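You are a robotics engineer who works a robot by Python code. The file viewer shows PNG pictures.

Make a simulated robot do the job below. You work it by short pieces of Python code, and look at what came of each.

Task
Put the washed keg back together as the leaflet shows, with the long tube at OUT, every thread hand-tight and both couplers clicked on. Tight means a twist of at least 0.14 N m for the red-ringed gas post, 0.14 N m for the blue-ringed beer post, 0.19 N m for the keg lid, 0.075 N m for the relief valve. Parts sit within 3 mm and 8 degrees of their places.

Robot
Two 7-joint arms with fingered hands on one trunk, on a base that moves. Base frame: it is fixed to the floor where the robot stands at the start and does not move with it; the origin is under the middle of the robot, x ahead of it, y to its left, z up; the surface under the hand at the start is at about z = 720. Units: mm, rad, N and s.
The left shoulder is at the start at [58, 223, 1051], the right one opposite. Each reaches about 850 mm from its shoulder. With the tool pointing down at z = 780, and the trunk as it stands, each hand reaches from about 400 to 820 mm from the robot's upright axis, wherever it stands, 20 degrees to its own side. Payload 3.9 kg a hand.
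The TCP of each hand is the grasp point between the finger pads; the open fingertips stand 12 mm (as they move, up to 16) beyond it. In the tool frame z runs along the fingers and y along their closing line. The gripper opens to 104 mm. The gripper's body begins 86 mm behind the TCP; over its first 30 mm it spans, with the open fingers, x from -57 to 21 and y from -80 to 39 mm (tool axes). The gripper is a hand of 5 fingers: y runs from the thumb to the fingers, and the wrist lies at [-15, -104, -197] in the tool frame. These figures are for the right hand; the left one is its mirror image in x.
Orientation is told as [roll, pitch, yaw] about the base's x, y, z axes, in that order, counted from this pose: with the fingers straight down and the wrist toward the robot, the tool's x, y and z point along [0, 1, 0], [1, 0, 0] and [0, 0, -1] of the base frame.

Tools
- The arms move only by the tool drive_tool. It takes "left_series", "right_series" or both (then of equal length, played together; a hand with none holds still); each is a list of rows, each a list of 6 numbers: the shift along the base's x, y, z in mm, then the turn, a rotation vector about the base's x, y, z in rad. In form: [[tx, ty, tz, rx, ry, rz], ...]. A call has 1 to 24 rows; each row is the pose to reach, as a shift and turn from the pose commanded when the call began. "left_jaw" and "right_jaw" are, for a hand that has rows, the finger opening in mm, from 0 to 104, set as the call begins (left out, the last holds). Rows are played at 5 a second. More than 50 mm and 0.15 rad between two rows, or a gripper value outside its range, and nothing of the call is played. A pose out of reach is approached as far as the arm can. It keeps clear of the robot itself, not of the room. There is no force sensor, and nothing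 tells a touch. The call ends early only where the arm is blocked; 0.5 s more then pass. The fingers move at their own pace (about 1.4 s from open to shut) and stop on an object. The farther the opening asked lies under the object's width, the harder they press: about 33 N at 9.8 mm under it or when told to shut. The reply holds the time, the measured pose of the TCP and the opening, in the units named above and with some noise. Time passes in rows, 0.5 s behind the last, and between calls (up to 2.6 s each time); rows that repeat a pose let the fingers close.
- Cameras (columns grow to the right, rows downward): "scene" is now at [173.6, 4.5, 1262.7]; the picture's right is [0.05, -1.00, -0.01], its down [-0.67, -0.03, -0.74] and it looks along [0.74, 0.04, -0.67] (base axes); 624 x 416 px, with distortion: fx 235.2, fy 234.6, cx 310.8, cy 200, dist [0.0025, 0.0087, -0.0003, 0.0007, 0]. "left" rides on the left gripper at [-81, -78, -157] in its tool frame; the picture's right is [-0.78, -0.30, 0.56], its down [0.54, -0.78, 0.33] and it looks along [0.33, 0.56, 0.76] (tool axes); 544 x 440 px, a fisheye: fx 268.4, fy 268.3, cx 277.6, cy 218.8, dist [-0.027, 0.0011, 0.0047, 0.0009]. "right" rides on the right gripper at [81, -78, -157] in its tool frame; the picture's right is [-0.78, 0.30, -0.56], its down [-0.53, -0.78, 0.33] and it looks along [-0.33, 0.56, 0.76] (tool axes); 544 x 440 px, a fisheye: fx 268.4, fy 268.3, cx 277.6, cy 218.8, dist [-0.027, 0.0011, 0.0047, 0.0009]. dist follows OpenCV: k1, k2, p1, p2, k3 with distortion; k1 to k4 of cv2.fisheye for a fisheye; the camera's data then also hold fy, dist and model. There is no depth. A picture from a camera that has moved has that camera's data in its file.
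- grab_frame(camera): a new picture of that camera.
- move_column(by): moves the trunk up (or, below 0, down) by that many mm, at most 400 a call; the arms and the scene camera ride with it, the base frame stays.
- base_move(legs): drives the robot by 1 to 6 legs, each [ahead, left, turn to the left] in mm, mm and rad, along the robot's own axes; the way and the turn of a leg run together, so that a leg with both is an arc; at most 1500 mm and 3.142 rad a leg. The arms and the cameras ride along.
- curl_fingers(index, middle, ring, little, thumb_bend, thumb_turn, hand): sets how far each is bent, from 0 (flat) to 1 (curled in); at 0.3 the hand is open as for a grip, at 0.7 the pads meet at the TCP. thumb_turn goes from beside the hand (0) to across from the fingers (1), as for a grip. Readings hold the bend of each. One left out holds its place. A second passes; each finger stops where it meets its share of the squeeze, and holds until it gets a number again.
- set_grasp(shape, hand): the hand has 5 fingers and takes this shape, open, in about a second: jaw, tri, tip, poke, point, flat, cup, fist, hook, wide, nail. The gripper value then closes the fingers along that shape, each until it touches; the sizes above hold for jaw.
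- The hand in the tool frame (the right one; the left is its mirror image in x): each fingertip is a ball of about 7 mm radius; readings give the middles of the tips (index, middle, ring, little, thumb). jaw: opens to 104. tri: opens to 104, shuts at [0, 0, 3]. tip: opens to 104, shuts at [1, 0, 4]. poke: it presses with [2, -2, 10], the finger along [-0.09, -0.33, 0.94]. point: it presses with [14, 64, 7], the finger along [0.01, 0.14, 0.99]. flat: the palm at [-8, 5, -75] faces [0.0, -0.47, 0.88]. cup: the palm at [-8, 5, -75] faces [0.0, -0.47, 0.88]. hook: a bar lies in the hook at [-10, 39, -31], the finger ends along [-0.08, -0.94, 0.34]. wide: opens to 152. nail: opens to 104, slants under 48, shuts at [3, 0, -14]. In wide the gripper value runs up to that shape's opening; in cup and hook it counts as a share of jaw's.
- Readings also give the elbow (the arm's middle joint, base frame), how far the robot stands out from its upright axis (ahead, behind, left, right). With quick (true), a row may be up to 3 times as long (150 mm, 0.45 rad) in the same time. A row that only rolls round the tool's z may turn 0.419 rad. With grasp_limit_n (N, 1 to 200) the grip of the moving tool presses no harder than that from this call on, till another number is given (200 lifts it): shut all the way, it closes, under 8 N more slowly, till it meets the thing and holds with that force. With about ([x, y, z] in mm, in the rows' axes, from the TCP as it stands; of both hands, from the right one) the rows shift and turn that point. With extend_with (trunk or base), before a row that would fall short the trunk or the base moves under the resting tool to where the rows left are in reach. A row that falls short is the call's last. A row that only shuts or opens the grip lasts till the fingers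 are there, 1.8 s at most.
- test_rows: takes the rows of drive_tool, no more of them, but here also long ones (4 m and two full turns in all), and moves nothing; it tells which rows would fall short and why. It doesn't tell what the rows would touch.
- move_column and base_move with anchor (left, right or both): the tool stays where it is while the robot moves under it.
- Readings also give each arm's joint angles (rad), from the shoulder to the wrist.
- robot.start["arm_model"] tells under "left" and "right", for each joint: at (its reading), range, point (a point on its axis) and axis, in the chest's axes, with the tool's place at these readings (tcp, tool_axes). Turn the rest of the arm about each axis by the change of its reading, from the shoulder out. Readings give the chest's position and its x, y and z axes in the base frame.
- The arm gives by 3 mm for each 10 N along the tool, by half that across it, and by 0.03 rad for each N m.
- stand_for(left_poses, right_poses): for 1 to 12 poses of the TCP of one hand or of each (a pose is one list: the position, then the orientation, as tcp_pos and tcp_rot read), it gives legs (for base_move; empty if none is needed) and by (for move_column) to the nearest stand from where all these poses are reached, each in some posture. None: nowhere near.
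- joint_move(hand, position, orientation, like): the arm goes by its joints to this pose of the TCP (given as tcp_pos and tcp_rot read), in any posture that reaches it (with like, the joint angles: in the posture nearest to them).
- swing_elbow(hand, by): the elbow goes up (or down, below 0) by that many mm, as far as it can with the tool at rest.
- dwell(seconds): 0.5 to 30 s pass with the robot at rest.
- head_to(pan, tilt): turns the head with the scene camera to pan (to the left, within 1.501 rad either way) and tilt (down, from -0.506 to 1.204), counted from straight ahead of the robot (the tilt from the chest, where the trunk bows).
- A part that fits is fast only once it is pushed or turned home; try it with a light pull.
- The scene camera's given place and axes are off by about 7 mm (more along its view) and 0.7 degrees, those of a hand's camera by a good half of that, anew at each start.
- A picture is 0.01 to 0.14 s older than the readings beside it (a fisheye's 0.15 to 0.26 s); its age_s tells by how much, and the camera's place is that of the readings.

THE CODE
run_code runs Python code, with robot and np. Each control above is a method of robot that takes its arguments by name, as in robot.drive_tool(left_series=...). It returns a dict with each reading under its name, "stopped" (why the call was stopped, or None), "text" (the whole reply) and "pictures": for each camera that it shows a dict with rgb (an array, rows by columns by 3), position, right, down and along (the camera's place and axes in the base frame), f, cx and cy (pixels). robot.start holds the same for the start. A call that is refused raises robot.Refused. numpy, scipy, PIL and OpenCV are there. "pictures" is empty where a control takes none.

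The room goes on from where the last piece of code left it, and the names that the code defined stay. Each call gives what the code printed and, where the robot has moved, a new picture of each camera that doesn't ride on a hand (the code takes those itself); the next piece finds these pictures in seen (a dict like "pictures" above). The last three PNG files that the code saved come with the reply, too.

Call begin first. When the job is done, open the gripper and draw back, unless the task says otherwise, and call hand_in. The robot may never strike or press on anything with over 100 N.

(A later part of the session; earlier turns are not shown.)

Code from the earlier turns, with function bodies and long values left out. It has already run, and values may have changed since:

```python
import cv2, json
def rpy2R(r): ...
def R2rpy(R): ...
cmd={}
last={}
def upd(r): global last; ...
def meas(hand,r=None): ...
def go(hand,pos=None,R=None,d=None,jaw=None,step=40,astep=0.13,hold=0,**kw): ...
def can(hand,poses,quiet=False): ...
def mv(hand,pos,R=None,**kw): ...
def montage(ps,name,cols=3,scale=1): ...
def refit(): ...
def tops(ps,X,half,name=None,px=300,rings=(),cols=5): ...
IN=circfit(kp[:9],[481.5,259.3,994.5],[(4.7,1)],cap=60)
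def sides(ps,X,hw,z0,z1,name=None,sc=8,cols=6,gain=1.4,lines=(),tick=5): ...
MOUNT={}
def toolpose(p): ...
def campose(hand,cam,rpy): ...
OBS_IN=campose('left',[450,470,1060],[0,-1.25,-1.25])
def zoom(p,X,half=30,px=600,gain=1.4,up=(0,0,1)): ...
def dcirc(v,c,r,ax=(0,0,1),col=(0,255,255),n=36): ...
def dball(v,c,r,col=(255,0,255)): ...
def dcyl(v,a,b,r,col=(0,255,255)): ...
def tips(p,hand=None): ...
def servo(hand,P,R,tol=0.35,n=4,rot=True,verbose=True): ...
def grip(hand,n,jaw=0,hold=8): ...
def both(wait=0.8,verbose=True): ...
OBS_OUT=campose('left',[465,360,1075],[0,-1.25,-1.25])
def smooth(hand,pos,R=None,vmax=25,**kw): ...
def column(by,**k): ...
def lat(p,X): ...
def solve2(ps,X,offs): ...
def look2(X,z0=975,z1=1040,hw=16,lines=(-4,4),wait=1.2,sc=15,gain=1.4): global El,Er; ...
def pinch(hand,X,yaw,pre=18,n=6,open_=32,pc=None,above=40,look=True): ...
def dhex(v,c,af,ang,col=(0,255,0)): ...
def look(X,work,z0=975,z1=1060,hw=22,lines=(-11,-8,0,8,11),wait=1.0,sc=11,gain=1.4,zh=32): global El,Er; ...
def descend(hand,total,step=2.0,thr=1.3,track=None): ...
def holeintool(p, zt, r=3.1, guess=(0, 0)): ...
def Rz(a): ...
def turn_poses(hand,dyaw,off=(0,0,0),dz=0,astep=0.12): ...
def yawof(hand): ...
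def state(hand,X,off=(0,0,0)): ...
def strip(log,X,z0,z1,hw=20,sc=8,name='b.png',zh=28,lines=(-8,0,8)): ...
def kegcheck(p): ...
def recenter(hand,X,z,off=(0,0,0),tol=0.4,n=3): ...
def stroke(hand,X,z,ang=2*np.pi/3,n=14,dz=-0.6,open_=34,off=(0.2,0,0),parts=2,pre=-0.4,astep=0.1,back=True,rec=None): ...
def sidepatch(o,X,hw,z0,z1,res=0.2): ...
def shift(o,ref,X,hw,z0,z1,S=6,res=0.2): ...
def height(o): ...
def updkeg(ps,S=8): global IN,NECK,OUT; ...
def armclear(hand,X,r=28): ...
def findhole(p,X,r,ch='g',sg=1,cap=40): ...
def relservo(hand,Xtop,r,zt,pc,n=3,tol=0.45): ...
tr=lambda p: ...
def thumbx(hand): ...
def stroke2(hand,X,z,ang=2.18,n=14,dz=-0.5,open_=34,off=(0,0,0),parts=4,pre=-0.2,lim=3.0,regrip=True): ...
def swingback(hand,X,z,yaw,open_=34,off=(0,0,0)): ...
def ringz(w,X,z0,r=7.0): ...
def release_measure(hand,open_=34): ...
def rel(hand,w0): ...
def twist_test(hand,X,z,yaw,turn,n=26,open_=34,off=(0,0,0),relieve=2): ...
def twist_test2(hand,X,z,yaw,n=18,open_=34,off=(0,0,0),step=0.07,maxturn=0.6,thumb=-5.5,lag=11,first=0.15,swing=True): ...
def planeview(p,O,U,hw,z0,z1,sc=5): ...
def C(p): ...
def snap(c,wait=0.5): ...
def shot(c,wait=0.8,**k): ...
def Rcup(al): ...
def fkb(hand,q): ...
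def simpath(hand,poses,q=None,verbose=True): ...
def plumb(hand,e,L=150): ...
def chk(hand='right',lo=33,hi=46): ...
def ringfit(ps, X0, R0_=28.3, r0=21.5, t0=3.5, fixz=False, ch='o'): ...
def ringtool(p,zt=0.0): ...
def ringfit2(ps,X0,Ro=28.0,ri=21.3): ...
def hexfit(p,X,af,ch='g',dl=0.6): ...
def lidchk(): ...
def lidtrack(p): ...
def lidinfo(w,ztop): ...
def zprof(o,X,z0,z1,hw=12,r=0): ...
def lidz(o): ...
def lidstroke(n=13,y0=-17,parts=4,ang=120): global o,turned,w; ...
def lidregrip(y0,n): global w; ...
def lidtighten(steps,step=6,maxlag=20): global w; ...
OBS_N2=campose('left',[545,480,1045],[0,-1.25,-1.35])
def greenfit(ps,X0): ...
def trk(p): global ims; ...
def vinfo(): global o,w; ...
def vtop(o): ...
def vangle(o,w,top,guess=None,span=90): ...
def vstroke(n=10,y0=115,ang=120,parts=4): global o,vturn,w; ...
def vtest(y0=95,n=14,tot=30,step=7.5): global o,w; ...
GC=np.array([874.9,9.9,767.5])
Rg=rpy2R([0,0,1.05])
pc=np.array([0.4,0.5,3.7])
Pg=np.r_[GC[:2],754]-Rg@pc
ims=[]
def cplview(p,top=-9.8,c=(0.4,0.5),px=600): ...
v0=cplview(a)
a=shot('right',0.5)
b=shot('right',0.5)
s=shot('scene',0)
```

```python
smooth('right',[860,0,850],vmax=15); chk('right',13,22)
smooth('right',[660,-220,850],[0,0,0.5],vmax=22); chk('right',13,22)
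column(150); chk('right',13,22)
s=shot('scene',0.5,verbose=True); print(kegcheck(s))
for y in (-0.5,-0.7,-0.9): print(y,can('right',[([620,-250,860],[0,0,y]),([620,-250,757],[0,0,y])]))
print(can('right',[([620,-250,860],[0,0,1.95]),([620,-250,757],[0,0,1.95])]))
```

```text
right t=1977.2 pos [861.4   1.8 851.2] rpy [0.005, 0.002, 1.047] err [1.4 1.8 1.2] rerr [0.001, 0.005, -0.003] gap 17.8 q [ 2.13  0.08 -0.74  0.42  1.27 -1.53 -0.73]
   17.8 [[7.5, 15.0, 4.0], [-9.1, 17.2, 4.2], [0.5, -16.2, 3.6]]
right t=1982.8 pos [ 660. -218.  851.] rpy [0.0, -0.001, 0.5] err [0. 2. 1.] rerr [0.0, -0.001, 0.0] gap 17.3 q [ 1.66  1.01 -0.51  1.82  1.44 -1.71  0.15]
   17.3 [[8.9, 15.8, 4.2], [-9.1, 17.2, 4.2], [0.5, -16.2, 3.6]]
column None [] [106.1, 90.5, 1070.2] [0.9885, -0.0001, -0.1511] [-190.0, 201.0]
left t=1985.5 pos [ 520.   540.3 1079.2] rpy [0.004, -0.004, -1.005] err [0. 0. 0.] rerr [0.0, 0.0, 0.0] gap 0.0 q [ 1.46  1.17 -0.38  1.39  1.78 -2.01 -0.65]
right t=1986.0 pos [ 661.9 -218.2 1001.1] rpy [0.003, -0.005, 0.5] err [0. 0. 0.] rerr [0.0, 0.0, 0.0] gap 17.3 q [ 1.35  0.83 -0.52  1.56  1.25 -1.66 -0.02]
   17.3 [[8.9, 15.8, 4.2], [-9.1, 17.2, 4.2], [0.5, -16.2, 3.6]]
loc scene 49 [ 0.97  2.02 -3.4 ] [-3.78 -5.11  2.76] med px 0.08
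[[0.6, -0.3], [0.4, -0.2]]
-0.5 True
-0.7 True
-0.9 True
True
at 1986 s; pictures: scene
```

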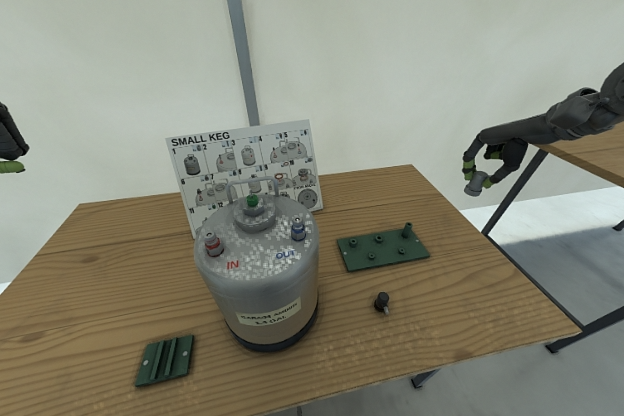

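```python
smooth('right',[600,-250,830],[0,0,0.0],vmax=22); chk('right',13,22)
smooth('right',[600,-250,766],[0,0,-0.8],vmax=15); chk('right',13,22)
a=shot('right',verbose=True); s=shot('scene',0); P,R=toolpose(a); print(P,R2rpy(R),last['right_elbow'])
montage([cplview(a),zoom(s,P-[0,0,15],42,600)],'a.png',2)
sides([a,s],P,35,700,800,'b.png',sc=7,cols=2,lines=(-12.5,0,12.5),tick=5)
```

```text
right t=1989.8 pos [ 598.3 -249.2  829.7] rpy [0.001, 0.002, 0.003] err [-1.7  0.8 -0.3] rerr [0.001, 0.002, 0.003] gap 17.3 q [ 0.74  1.08 -0.46  1.99  0.9  -1.35  0.6 ]
   17.3 [[7.9, 14.2, 3.6], [-9.1, 17.2, 4.2], [-1.1, -16.1, 3.4]]
right t=1993.2 pos [ 598.7 -249.3  766.8] rpy [0.001, 0.001, -0.802] err [-1.3  0.7  0.8] rerr [0.001, -0.0, -0.002] gap 17.3 q [ 0.72  0.8  -0.58  1.94  0.35 -1.8   1.32]
   17.3 [[7.9, 14.2, 3.6], [-9.1, 17.2, 4.2], [-1.1, -16.1, 3.4]]
loc right 2 [-1.42  0.98 -1.08] [1.02 1.55 0.02] med px 0.02
[ 598.59 -248.9   766.3 ] [-0.   0.  -0.8] [284.5, -361.5, 873.0]
at 1994 s; pictures: scene, a.png, b.png
```

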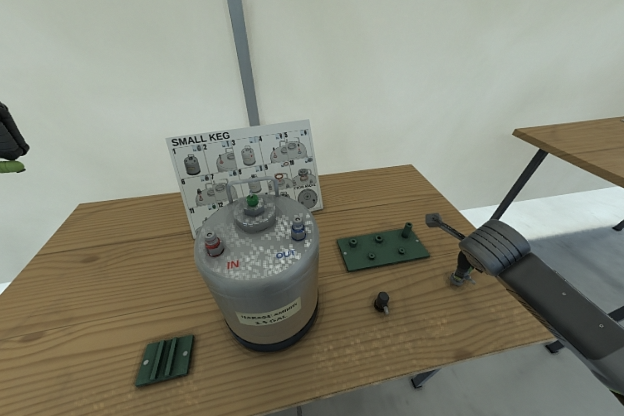

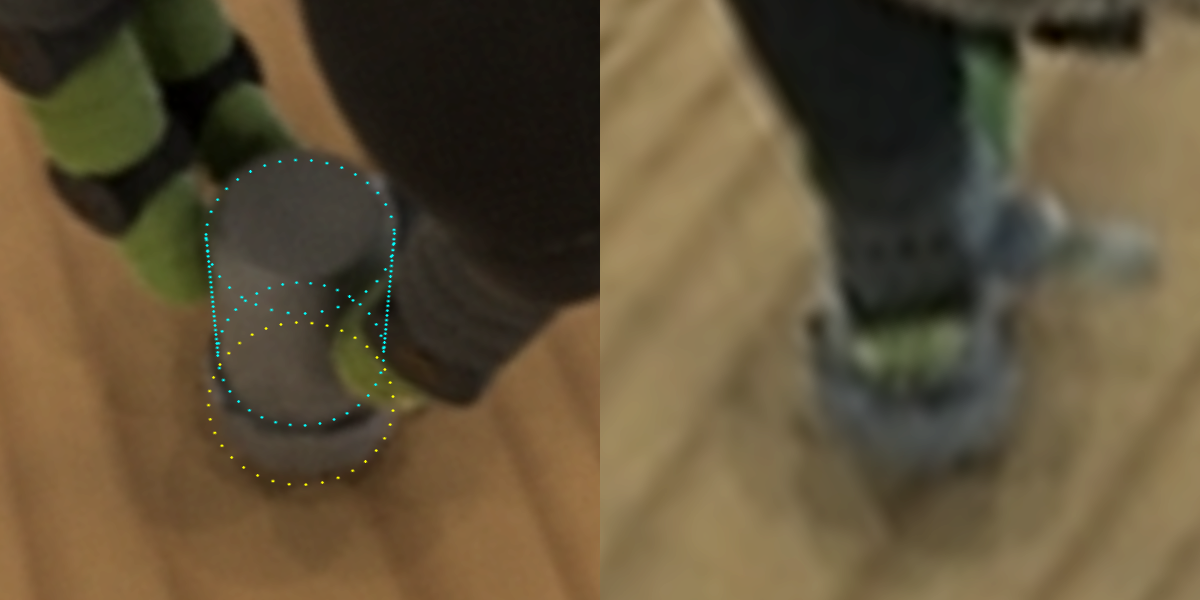

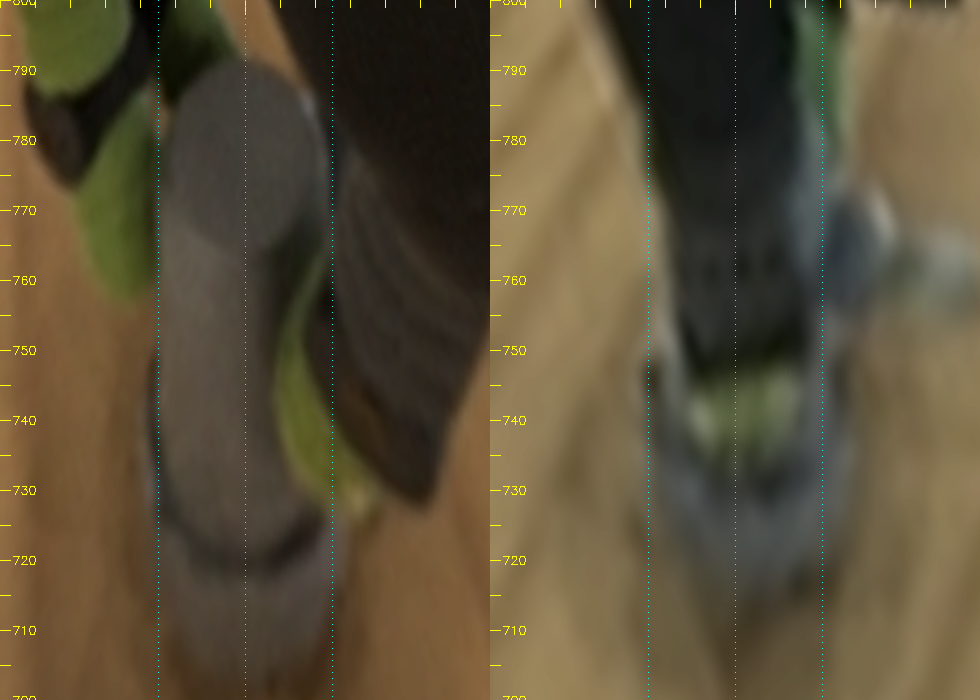

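```python
go('right',d=[0,0,-6],step=3,verbose=False)
for i in range(6):
    go('right',d=[0,0,-1.2],verbose=False); upd(robot.dwell(seconds=0.5)); lag=meas('right')[0][2]-cmd['right'][0][2]; print(meas('right')[0],round(lag,1))
    if cmd['right'][0][2]<756.0: break
go('right',jaw=24,hold=2,verbose=False); go('right',jaw=44,hold=3,verbose=False)
a=shot('right',0.5); v=cplview(a)
smooth('right',cmd['right'][0]+[0,0,45],vmax=12)
smooth('right',[599,-249,805],[0,0,0.6],vmax=20); b=shot('right',0.5)
smooth('right',[599,-249,805],[0,0,1.9],vmax=20); c=shot('right',0.5); s=shot('scene',0); print(b['nlm'],c['nlm'])
GC=np.array([599,-249,767.5]); ims=tops([b,c,s],GC,45,px=600,rings=(10.5,))
montage([v]+ims,'a.png',2)
```

```text
[ 598.7 -249.8  758.9] 0.1
[ 598.5 -249.9  756.6] -1.0
[ 598.3 -250.1  757. ] 0.6
[ 598.3 -250.2  756.6] 1.4
right t=2004.4 pos [ 598.7 -250.1  800.9] rpy [-0.001, 0.001, -0.802] err [-1.3 -0.1  0.7] rerr [0.0, 0.001, -0.002] gap 41.4 q [ 0.78  0.8  -0.55  1.98  0.39 -1.88  1.29]
right t=2010.2 pos [ 597.1 -249.6  804.1] rpy [-0.0, 0.004, 0.6] err [-1.9 -0.6 -0.9] rerr [-0.002, 0.003, 0.0] gap 41.4 q [ 0.7   1.1  -0.45  1.79  1.33 -1.17 -0.2 ]
right t=2015.6 pos [ 597.1 -249.6  804.5] rpy [-0.002, 0.0, 1.901] err [-1.9 -0.6 -0.5] rerr [0.001, -0.002, 0.001] gap 41.4 q [ 1.14  0.82 -0.71  1.17  1.71 -1.85 -1.61]
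5 33
at 2016 s; pictures: scene, a.png
```

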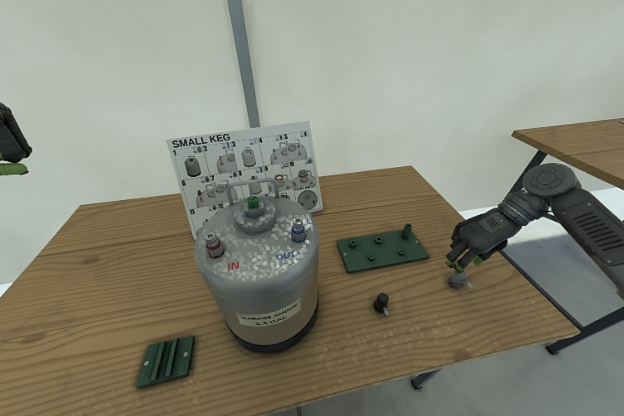

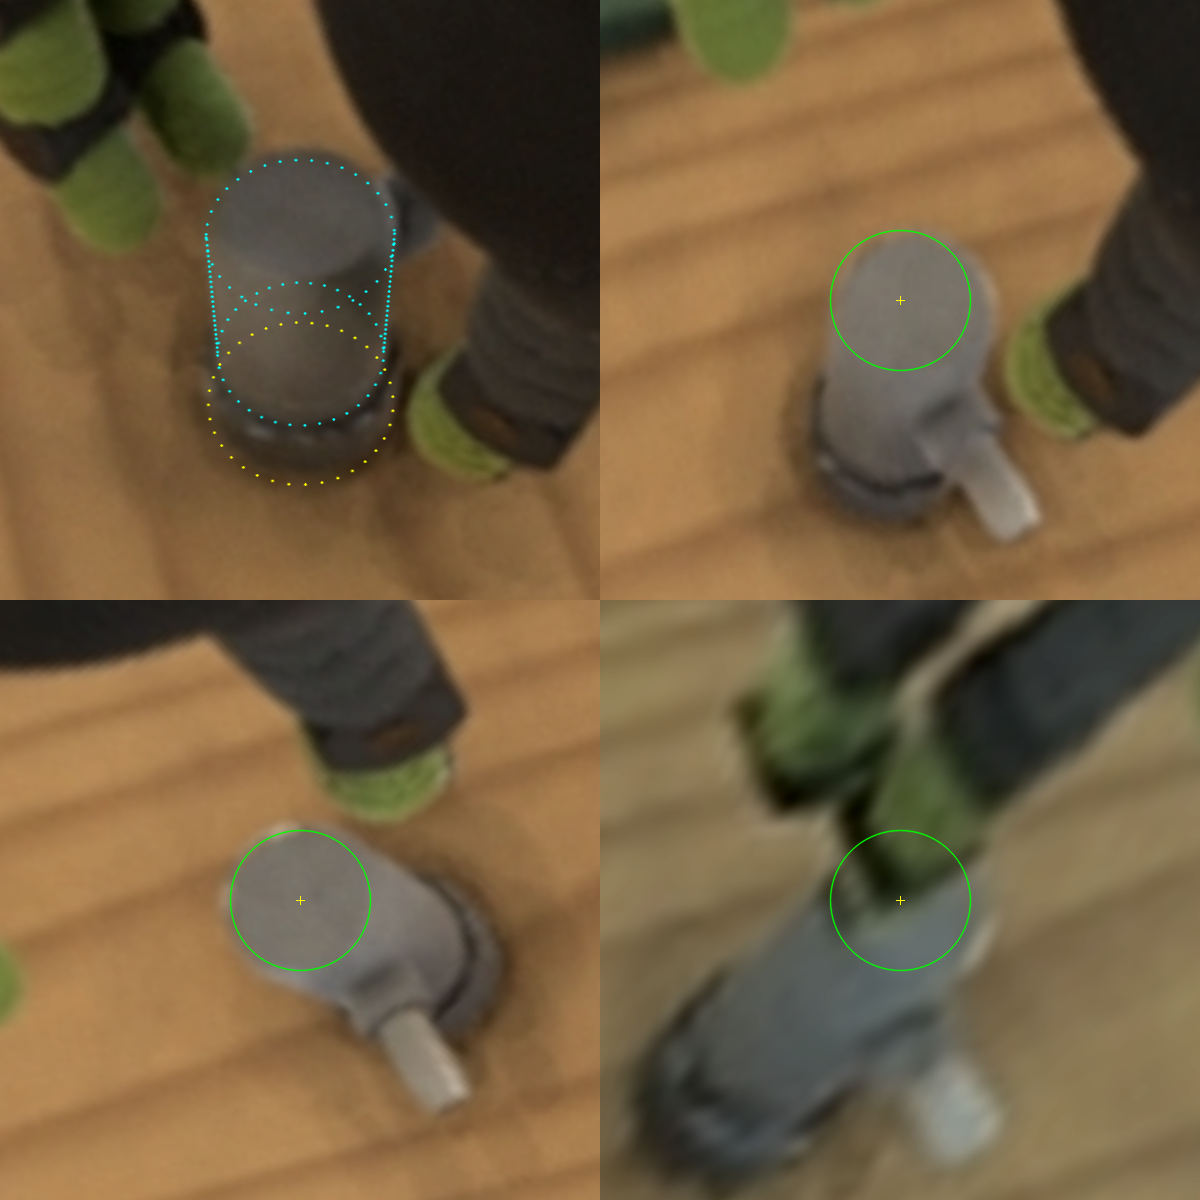

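```python
GC=np.array([599,-249.5,768.2]); Rg=rpy2R([0,0,1.9]); pc=np.array([0.4,0.5,3.7]); Pg=np.r_[GC[:2],753.5]-Rg@pc
a=servo('right',Pg+[0,0,35],Rg,tol=0.6,n=2,rot=True)
go('right',d=[0,0,-35],step=7)
a=servo('right',Pg,Rg,tol=0.5,n=1,rot=False) if shot('right',0.5)['nlm']>8 else shot('right')
go('right',jaw=31,hold=2,verbose=False); v0=cplview(shot('right',0.5),top=-11)
grip('right',16,hold=4); a=shot('right',0.5)
go('right',d=[0,0,20],step=5); b=shot('right',0.5)
montage([v0,cplview(a,top=-11),cplview(b,top=-11)],'a.png',3)
print(OBS_IN[0],R2rpy(OBS_IN[1]),OBS_IN[0]+OBS_IN[1]@MOUNT['left'][0]); print(OBS_OUT[0],R2rpy(OBS_OUT[1]),OBS_OUT[0]+OBS_OUT[1]@MOUNT['left'][0])
print(can('left',[([560,480,1090],OBS_N2[1]),OBS_IN]))
```

```text
servo 0 nlm 35 e [  1.    -3.4  -13.33] er [-2.76  0.34  1.05]
servo 1 nlm 50 e [ 0.   -0.07  0.52] er [-3.66  1.08  1.06]
right t=2019.3 pos [ 598.7 -252.5  757. ] rpy [0.0, 0.0, 1.902] err [-1.3  -0.1   0.33] rerr [0.0, -0.0, 0.002] gap 41.4 q [ 1.07  0.79 -0.72  1.11  1.66 -1.79 -1.7 ]
servo 0 nlm 49 e [ 0.38 -0.36 -0.49] er [-3.17  0.62  0.79]
servo 1 nlm 50 e [-0.12  0.16  0.48] er [-3.25  0.77  1.05]
gap 16.6 [[9.2, 15.1, 3.7], [-8.7, 16.0, 4.2], [-25.4, -6.5, -63.7], [-36.8, -6.9, -68.7], [-0.4, -16.0, 3.6]] [0.63, 0.64, 1.0, 1.0, 0.63, 1.0]
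right t=2027.1 pos [ 599.5 -254.1  776.8] rpy [-0.002, 0.0, 1.902] err [-0.88 -1.33  0.62] rerr [0.001, -0.002, 0.002] gap 16.6 q [ 1.1   0.8  -0.71  1.12  1.67 -1.82 -1.68]
[ 575.    334.42 1083.35] [ 0.   -1.25 -1.25] [ 450.  470. 1060.]
[ 590.    224.42 1098.35] [ 0.   -1.25 -1.25] [ 465.  360. 1075.]
True
at 2028 s; pictures: scene, a.png
```

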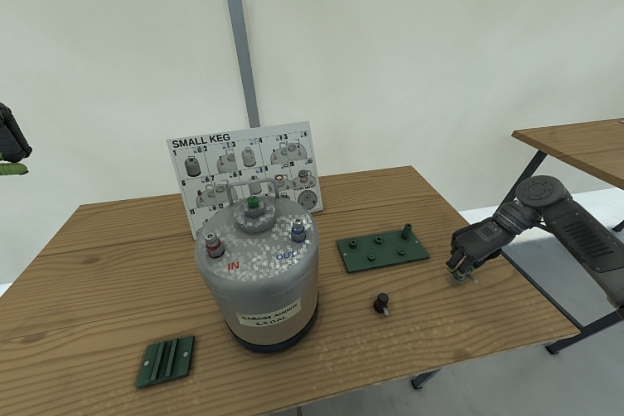

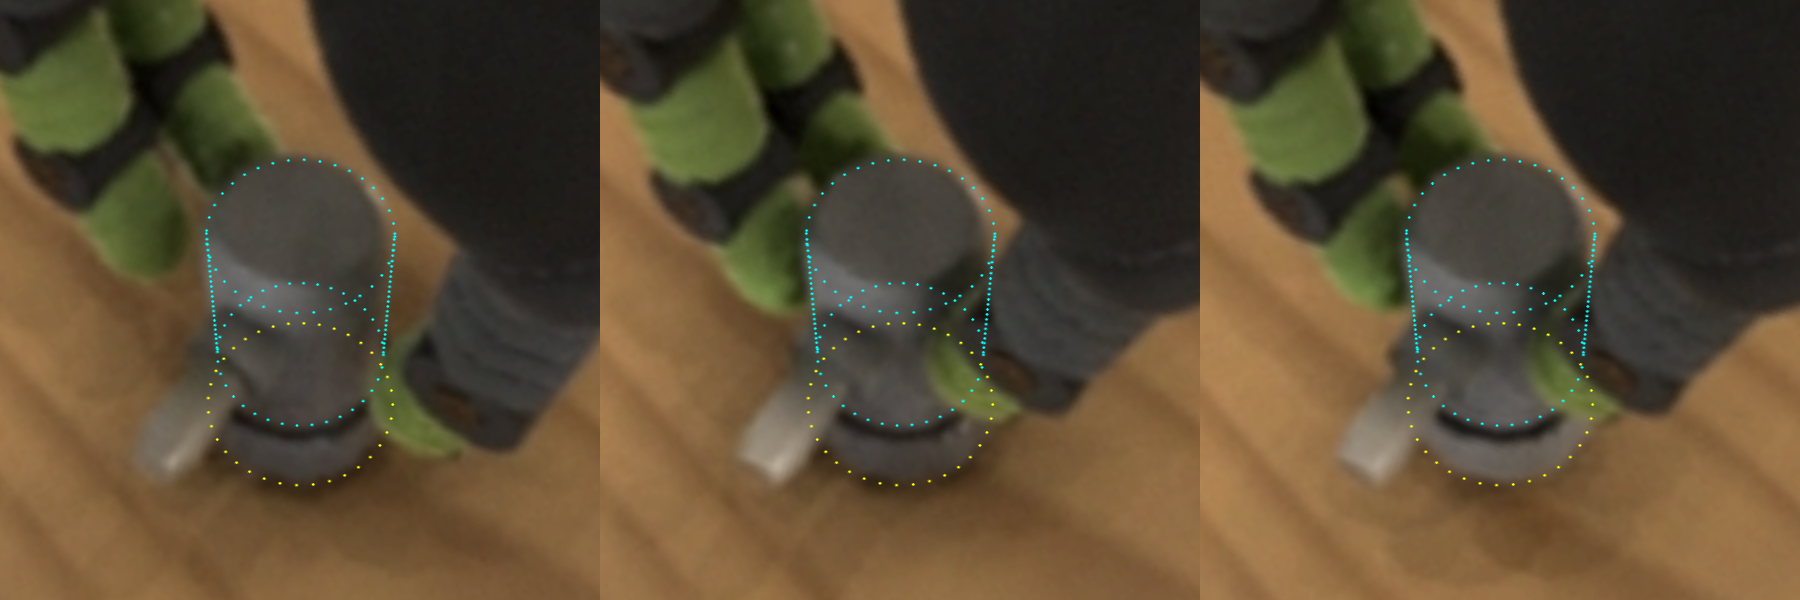

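```python
OBS_I2=campose('left',[470,480,1035],[0,-1.25,-1.25])
mv('left',[580,440,1090],OBS_I2[1],step=30,verbose=False); mv('left',OBS_I2[0],OBS_I2[1],step=25)
YC=np.radians(94.9)
print(can('right',[([590,-100,1000],[0,0,1.7]),([540,0,1110],[0,0,YC]),([IN[0],IN[1],1110],[0,0,YC]),([IN[0],IN[1],1015],[0,0,YC])]))
smooth('right',[590,-200,860],vmax=22); chk('right',13,22)
smooth('right',[540,0,1110],[0,0,YC],vmax=25); chk('right',13,22)
smooth('right',[IN[0],IN[1],1108],vmax=22); chk('right',13,22)
smooth('right',[IN[0],IN[1],1066],vmax=12); chk('right',13,22)
El,Er=both(0.7); s=shot('scene',0); print(toolpose(Er)[0],kegcheck(s))
sides([El,s,Er],IN,30,975,1085,'b.png',sc=9,cols=3,lines=(-14.5,-12.3,0,12.3,14.5),tick=5,gain=1.6)
```

```text
left t=2032.0 pos [ 593.6  344.8 1059.1] rpy [-0.022, -1.24, -1.226] err [-1.4   0.38  0.75] rerr [0.007, 0.01, 0.003] gap 0.0 q [ 0.66  0.71  0.1   1.6   2.38 -1.19 -1.02]
True
right t=2034.3 pos [ 588.  -200.   860.7] rpy [0.002, 0.0, 1.902] err [-2.   0.   0.7] rerr [-0.001, 0.002, 0.002] gap 16.6 q [ 1.22  0.83 -0.76  1.34  1.8  -1.84 -1.39]
   16.6 [[9.2, 15.1, 3.7], [-8.7, 16.0, 4.2], [-0.4, -16.0, 3.6]]
right t=2039.5 pos [ 539.9    0.1 1109.9] rpy [-0.002, 0.002, 1.661] err [-0.1  0.1 -0.1] rerr [-0.002, -0.002, 0.005] gap 15.6 q [ 1.77  0.51 -0.82  1.52  1.95 -1.78 -0.44]
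   15.6 [[9.7, 14.1, 3.9], [-8.6, 14.6, 3.8], [-0.4, -16.0, 3.6]]
right t=2044.1 pos [ 476.8  258.5 1108.5] rpy [-0.002, 0.0, 1.66] err [-0.62 -0.22  0.5 ] rerr [0.0, -0.002, 0.004] gap 16.1 q [ 1.96 -0.03 -1.08  1.36  1.83 -1.44 -0.15]
   16.1 [[9.7, 14.1, 3.9], [-8.6, 14.6, 3.8], [-0.4, -16.0, 3.6]]
right t=2045.8 pos [ 476.3  258.5 1065.8] rpy [-0.002, -0.001, 1.66] err [-1.12 -0.22 -0.2 ] rerr [0.001, -0.002, 0.004] gap 16.1 q [ 1.89  0.   -1.14  1.45  1.79 -1.38 -0.13]
   16.1 [[9.7, 14.1, 3.9], [-8.6, 14.6, 3.8], [-0.4, -16.0, 3.6]]
loc left 27 [-0.31  0.24 -0.12] [-3.05  3.06 -0.38] med px 0.07
loc right 18 [-3.38 -0.24 -0.74] [ 2.8  -1.41  3.11] med px 0.087
[ 476.37  258.68 1066.02] [[0.6, -0.5], [0.6, -0.3]]
at 2047 s; pictures: scene, b.png
```

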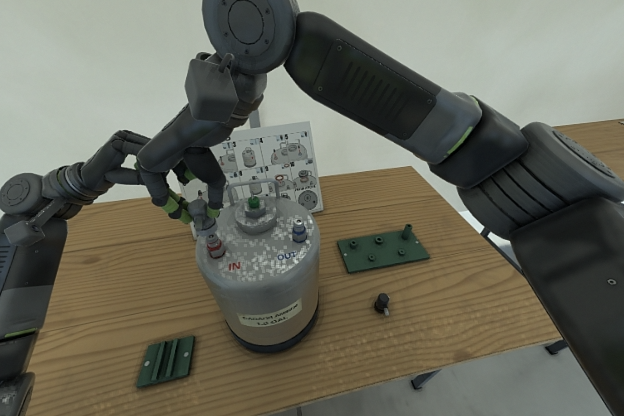

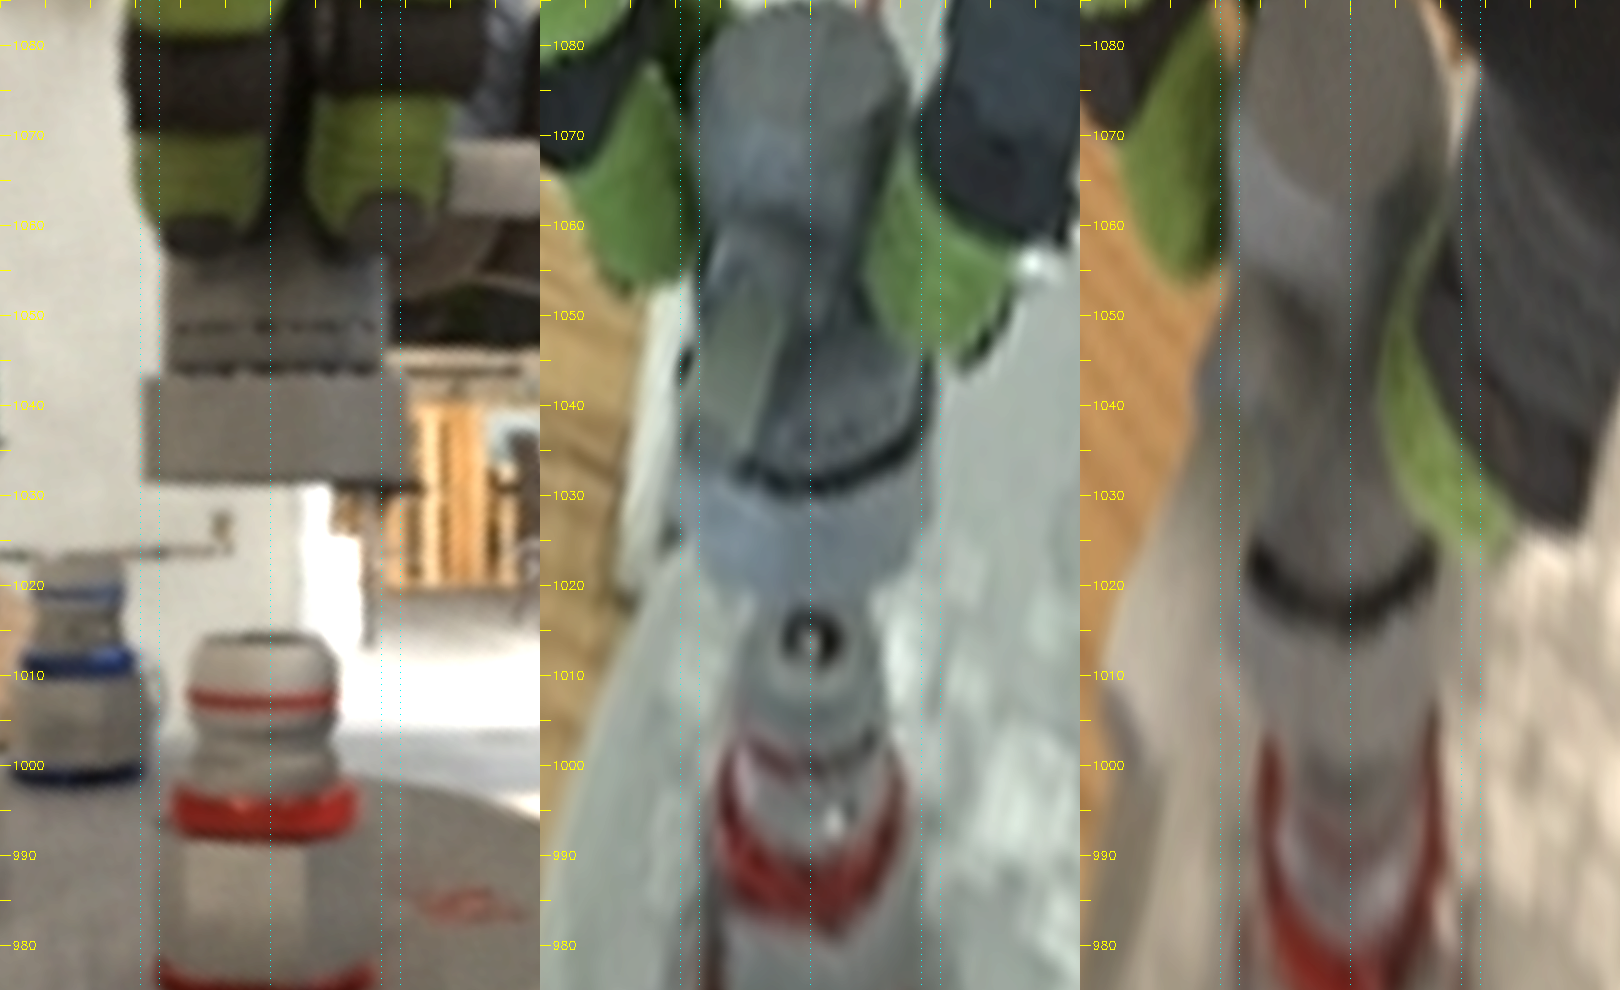

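```python
go('right',d=[1.4,0.35,-15.3],step=4,verbose=False)
El,Er=both(0.7,False); s=shot('scene',0); print(toolpose(Er)[0])
sides([El,s,Er],IN,25,985,1065,'b.png',sc=12,cols=3,lines=(-14.5,-8.3,0,8.3,14.5),tick=5,gain=1.6)
```

```text
[ 477.55  258.34 1050.74]
at 2049 s; pictures: scene, b.png
```

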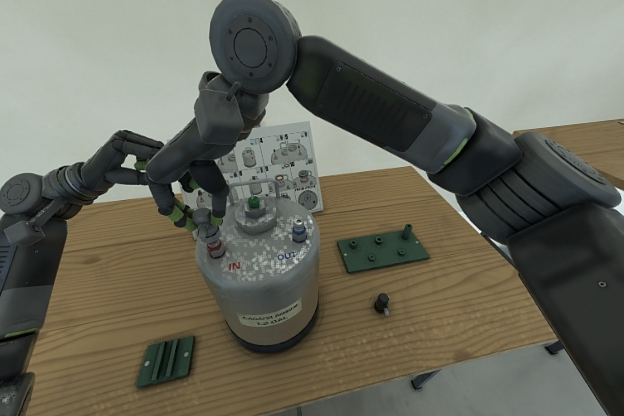

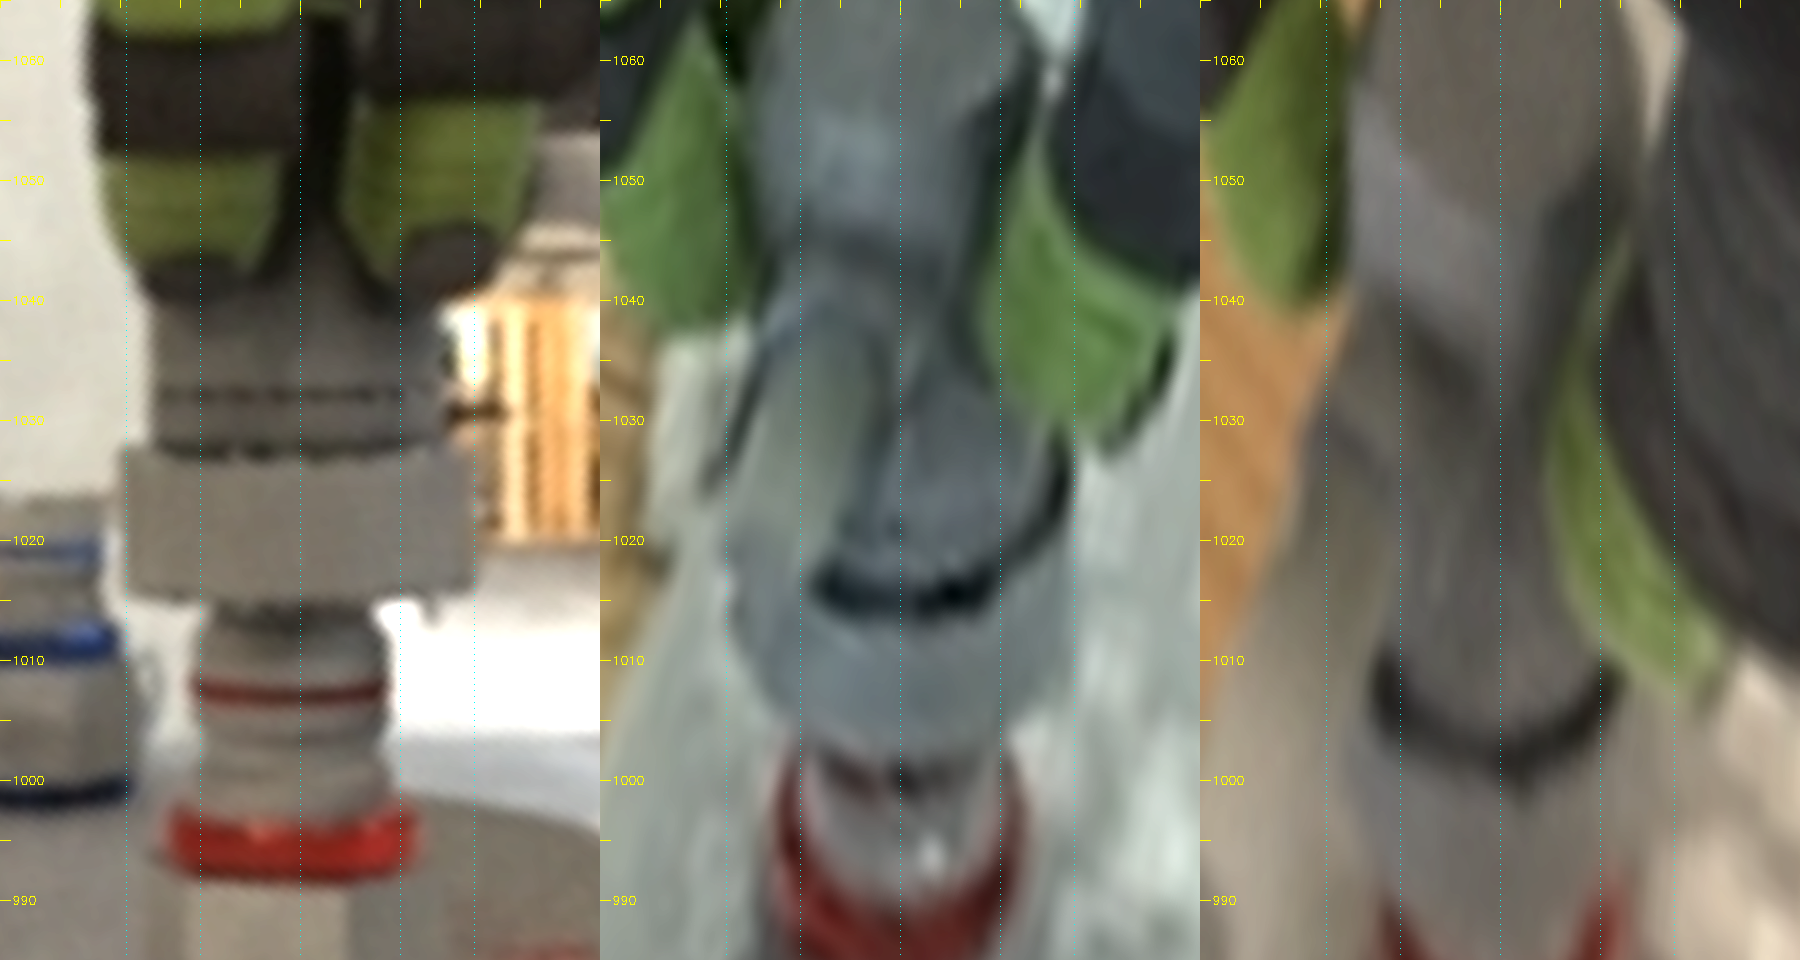

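```python
go('right',d=[0.6,0,0],jaw=0,grasp_limit_n=24,verbose=False)
ims=[]
def trk(p,X=None):
    global ims
    X=IN if X is None else X
    El=shot('left',0); ims+=sides([El],X,20,985,1050,sc=7,lines=(-14.5,0,14.5),tick=5,gain=1.6); return str([last['right_fingertips'][i][2] for i in (0,1,4)])+f" nlm {p['nlm']}"
p=descend('right',20,2.0,thr=1.6,track=trk)
montage(ims,'b.png',6)
```

```text
down 2.0 tool [ 478.17  258.74 1048.63] lag [0.36 0.3  0.31] read -0.1 [3.7, 3.8, 2.1] nlm 17
down 4.0 tool [ 478.51  258.88 1046.39] lag [0.7  0.44 0.08] read -0.1 [3.7, 3.8, 2.1] nlm 17
down 6.0 tool [ 478.26  258.89 1044.51] lag [0.46 0.45 0.19] read 0.7 [3.8, 3.8, 2.9] nlm 18
down 8.0 tool [ 478.35  258.36 1041.99] lag [ 0.55 -0.08 -0.33] read 0.3 [3.8, 3.8, 2.9] nlm 16
down 10.0 tool [ 478.44  258.42 1040.88] lag [ 0.64 -0.01  0.56] read 0.5 [3.8, 3.8, 3.2] nlm 17
down 12.0 tool [ 478.42  258.57 1038.52] lag [0.61 0.13 0.21] read -0.3 [3.8, 3.8, 3.2] nlm 16
down 14.0 tool [ 478.48  258.63 1036.03] lag [ 0.67  0.19 -0.28] read -0.5 [3.8, 3.8, 3.2] nlm 16
down 16.0 tool [ 478.26  258.64 1033.68] lag [ 0.45  0.2  -0.64] read -1.1 [3.8, 3.8, 3.2] nlm 16
down 18.0 tool [ 478.02  257.98 1032.24] lag [ 0.21 -0.46 -0.08] read 0.5 [3.8, 4.0, 3.2] nlm 16
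down 20.0 tool [ 477.47  258.18 1032.24] lag [-0.34 -0.26  1.92] read 1.8 [3.8, 4.0, 3.2] nlm 16
contact
at 2062 s; pictures: scene, b.png
```

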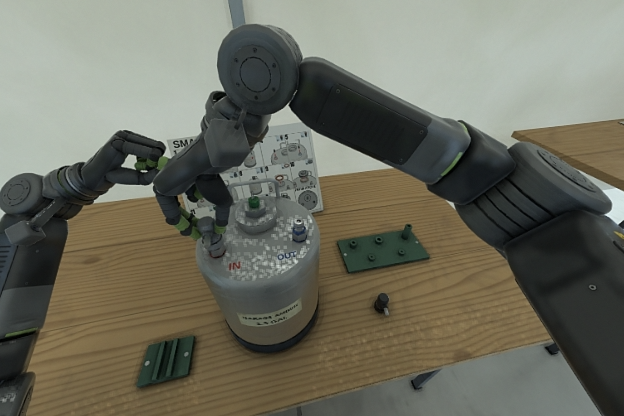

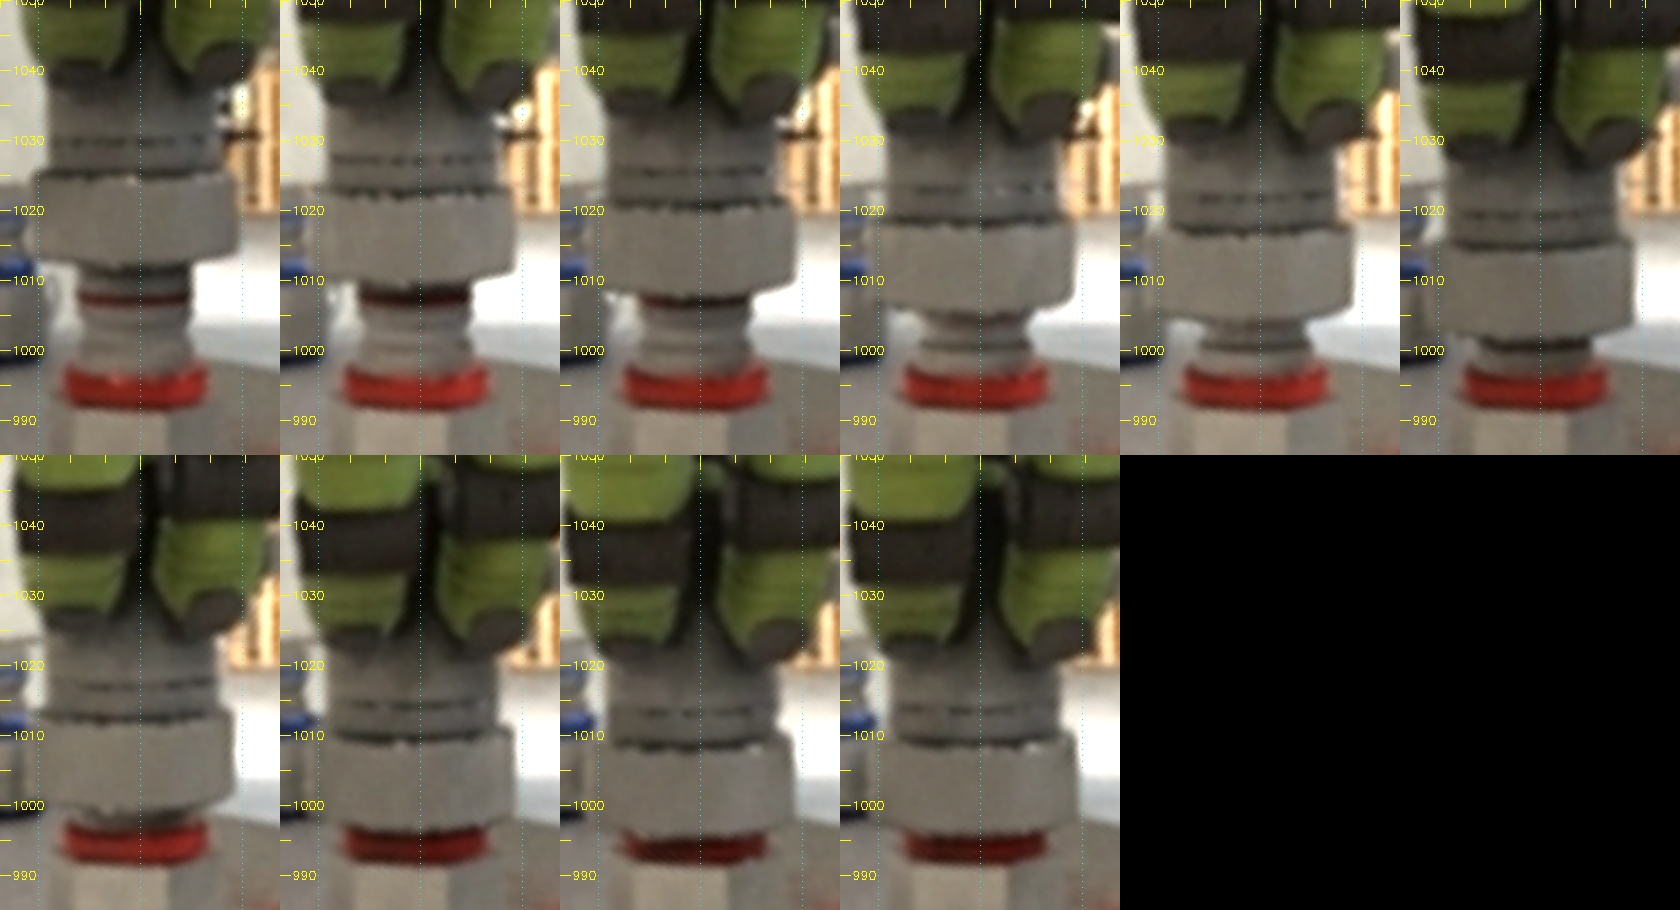

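```python
def cplz(o,X,z0=1000,z1=1013):
    zs,g=zprof(o,X,z0,z1,hw=7,r=13); return round(zs[np.argmin(g)],1)
ims=[]
go('right',jaw=0,grasp_limit_n=30,verbose=False)
for k in range(5):
    go('right',d=[0,0,-1.5],step=1.5,verbose=False); El,Er=both(0.5,False); P,R=toolpose(Er)
    print(k,'tool',P,'lag',P-cmd['right'][0],'line z',cplz(El,IN),[last['right_fingertips'][i] for i in (0,1,4)])
    ims+=sides([El],IN,20,985,1050,sc=7,lines=(-14.5,0,14.5),tick=5,gain=1.6)
montage(ims,'b.png',5)
```

```text
0 tool [ 475.91  258.82 1032.3 ] lag [-3.51 -0.25  3.1 ] line z 1010.9 [[4.1, 14.1, 3.8], [-8.2, 15.1, 3.9], [-0.9, -15.9, 3.3]]
1 tool [ 475.91  258.75 1032.33] lag [-3.51 -0.31  4.63] line z 1010.9 [[4.1, 14.1, 3.8], [-8.2, 15.1, 3.9], [-0.9, -15.9, 3.3]]
2 tool [ 475.81  259.04 1032.01] lag [-3.61 -0.02  5.81] line z 1010.9 [[4.1, 14.1, 3.8], [-8.2, 15.1, 3.9], [-0.5, -16.5, 3.1]]
3 tool [ 475.71  258.97 1031.98] lag [-3.71 -0.09  7.28] line z 1010.9 [[4.1, 14.1, 3.8], [-8.2, 15.1, 3.9], [-0.5, -16.5, 3.1]]
4 tool [ 476.9   258.25 1031.45] lag [-2.52 -0.82  8.25] line z 1010.8 [[8.2, 14.0, 4.9], [-11.1, 14.2, 3.2], [-1.1, -16.6, 2.0]]
at 2067 s; pictures: scene, b.png
```

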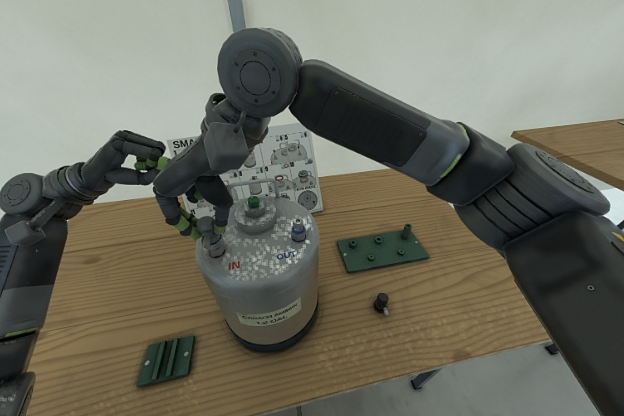

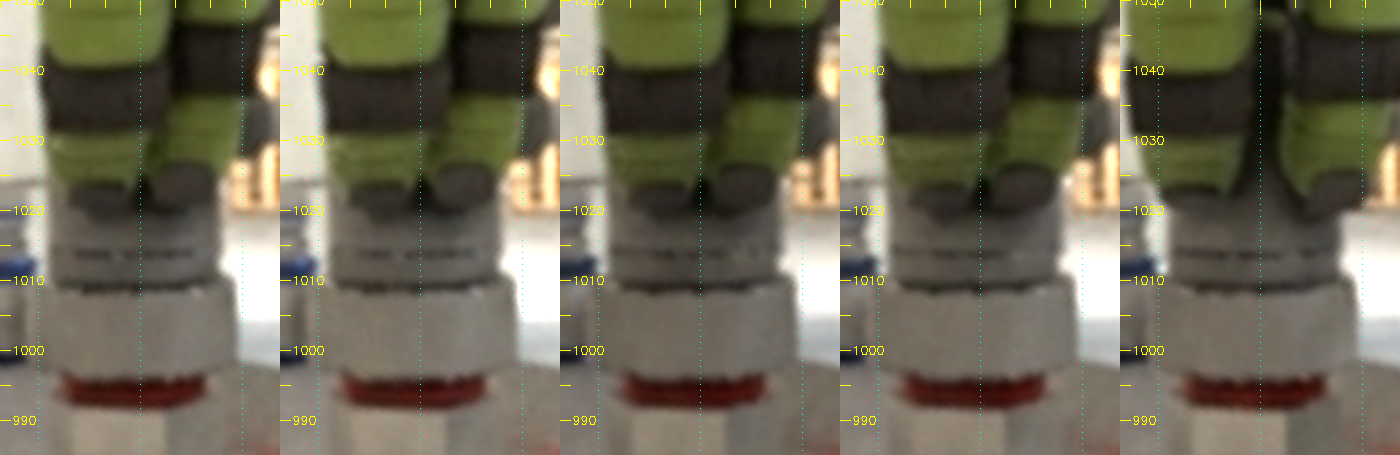

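```python
go('right',d=[-0.8,-0.2,7.5],step=1.5,verbose=False); go('right',jaw=0,grasp_limit_n=16,verbose=False)
ims=[]
for k in range(4):
    El,Er=both(0.5,False); P,R=toolpose(Er)
    print(k,'tool',P,'lag',P-cmd['right'][0],'line z',cplz(El,IN,1000,1016),[last['right_fingertips'][i] for i in (0,1,4)])
    ims+=sides([El],IN,20,985,1050,sc=7,lines=(-14.5,0,14.5),tick=5,gain=1.6)
    if k<3: go('right',d=[0,0,1.2],verbose=False)
montage(ims,'b.png',5); print(kegcheck(shot('scene',0)))
```

```text
0 tool [ 477.43  258.44 1031.77] lag [-1.19 -0.43  1.07] line z 1010.8 [[10.5, 14.3, 3.5], [-9.7, 15.9, 3.8], [-0.1, -15.7, 3.3]]
1 tool [ 477.42  258.44 1032.13] lag [-1.2  -0.43  0.23] line z 1010.8 [[10.5, 14.3, 3.5], [-9.7, 15.9, 3.8], [0.8, -17.0, 3.4]]
2 tool [ 477.45  258.52 1032.23] lag [-1.17 -0.34 -0.87] line z 1010.7 [[10.5, 14.3, 3.5], [-9.7, 15.9, 3.8], [0.8, -17.0, 3.4]]
3 tool [ 477.34  258.6  1032.57] lag [-1.28 -0.27 -1.73] line z 1010.7 [[10.5, 14.3, 3.5], [-9.7, 15.9, 3.8], [0.8, -17.0, 3.4]]
[[0.6, -0.4], [0.6, -0.2]]
at 2072 s; pictures: scene, b.png
```

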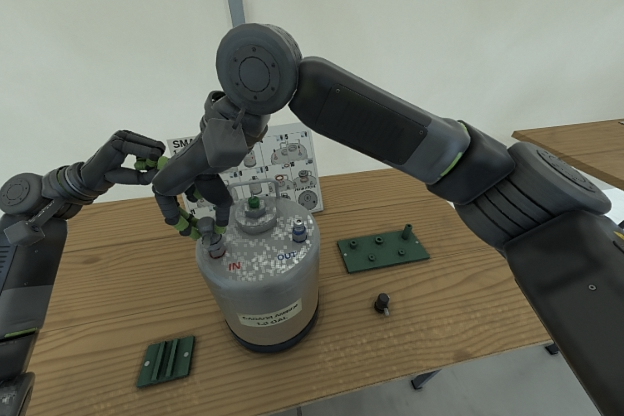

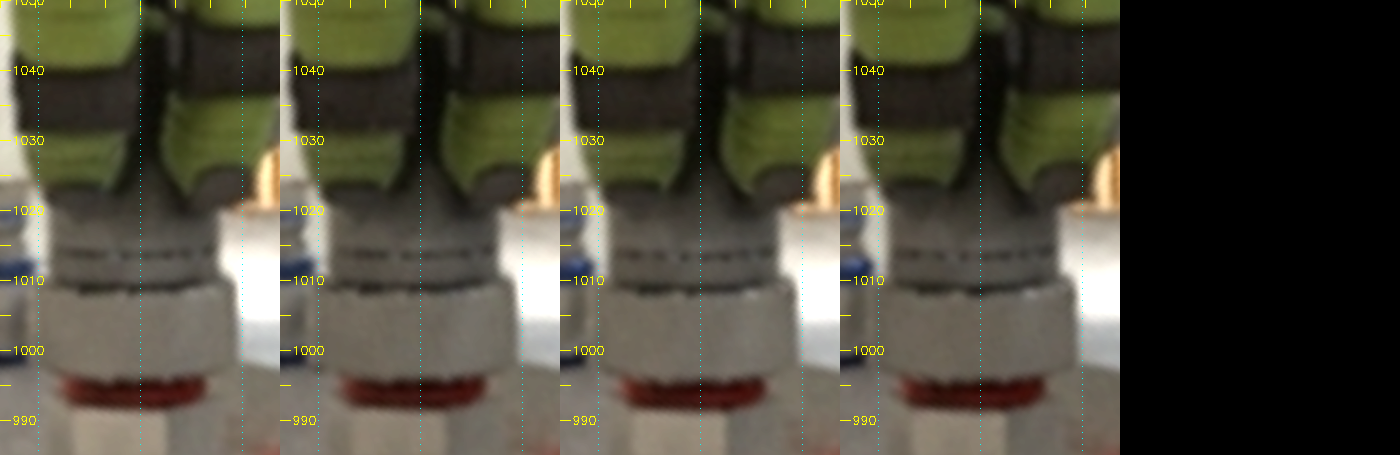

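```python
go('right',d=[0,0,-1.5],verbose=False); go('right',jaw=40,hold=3,verbose=False)
smooth('right',cmd['right'][0]+[0,0,50],vmax=12)
El,Er=both(0.6,False); s=shot('scene',0); print('line z',cplz(El,IN,1000,1016))
ims=tops([Er,s],np.r_[IN[:2],1034],45,px=500,rings=(12.3,))
for im in ims:
    a_=np.radians(196.5); cv2.line(im,(250,250),(int(250-np.sin(a_)*240),int(250-np.cos(a_)*240)),(255,0,255),1)
ims+=[sides([El],IN,40,975,1055,sc=6.25,tick=5,gain=1.6)[0]]; montage(ims,'b.png',3)
smooth('right',[520,0,1105],[0,0,1.5],vmax=30)
smooth('right',[526,-51,815],[0,0,1.5],vmax=30)
a=shot('right',verbose=True); s=shot('scene',0); BC=np.array([526,-51,768.])
tops([a,s],BC,45,'a.png',px=700,rings=(10.5,),cols=2)
```

```text
right t=2076.6 pos [ 477.9  259.4 1083.5] rpy [0.0, 0.0, 1.657] err [-0.72  0.53  0.7 ] rerr [-0.0, 0.0, 0.001] gap 39.9 q [ 1.92 -0.01 -1.12  1.41  1.81 -1.4  -0.14]
line z 1010.7
right t=2080.5 pos [ 518.7    0.5 1105.9] rpy [0.005, 0.0, 1.505] err [-1.3  0.5  0.9] rerr [0.0, 0.005, 0.005] gap 39.9 q [ 1.82  0.62 -0.92  1.68  1.98 -1.64 -0.26]
right t=2084.8 pos [523.7 -51.9 814.7] rpy [0.005, 0.0, 1.505] err [-2.3 -0.9 -0.3] rerr [0.0, 0.005, 0.005] gap 39.9 q [ 1.21  0.92 -1.11  1.92  1.68 -1.19 -0.64]
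loc right 42 [-0.19  2.03  0.52] [1.6  3.09 1.84] med px 0.078
at 2086 s; pictures: scene, b.png, a.png
```

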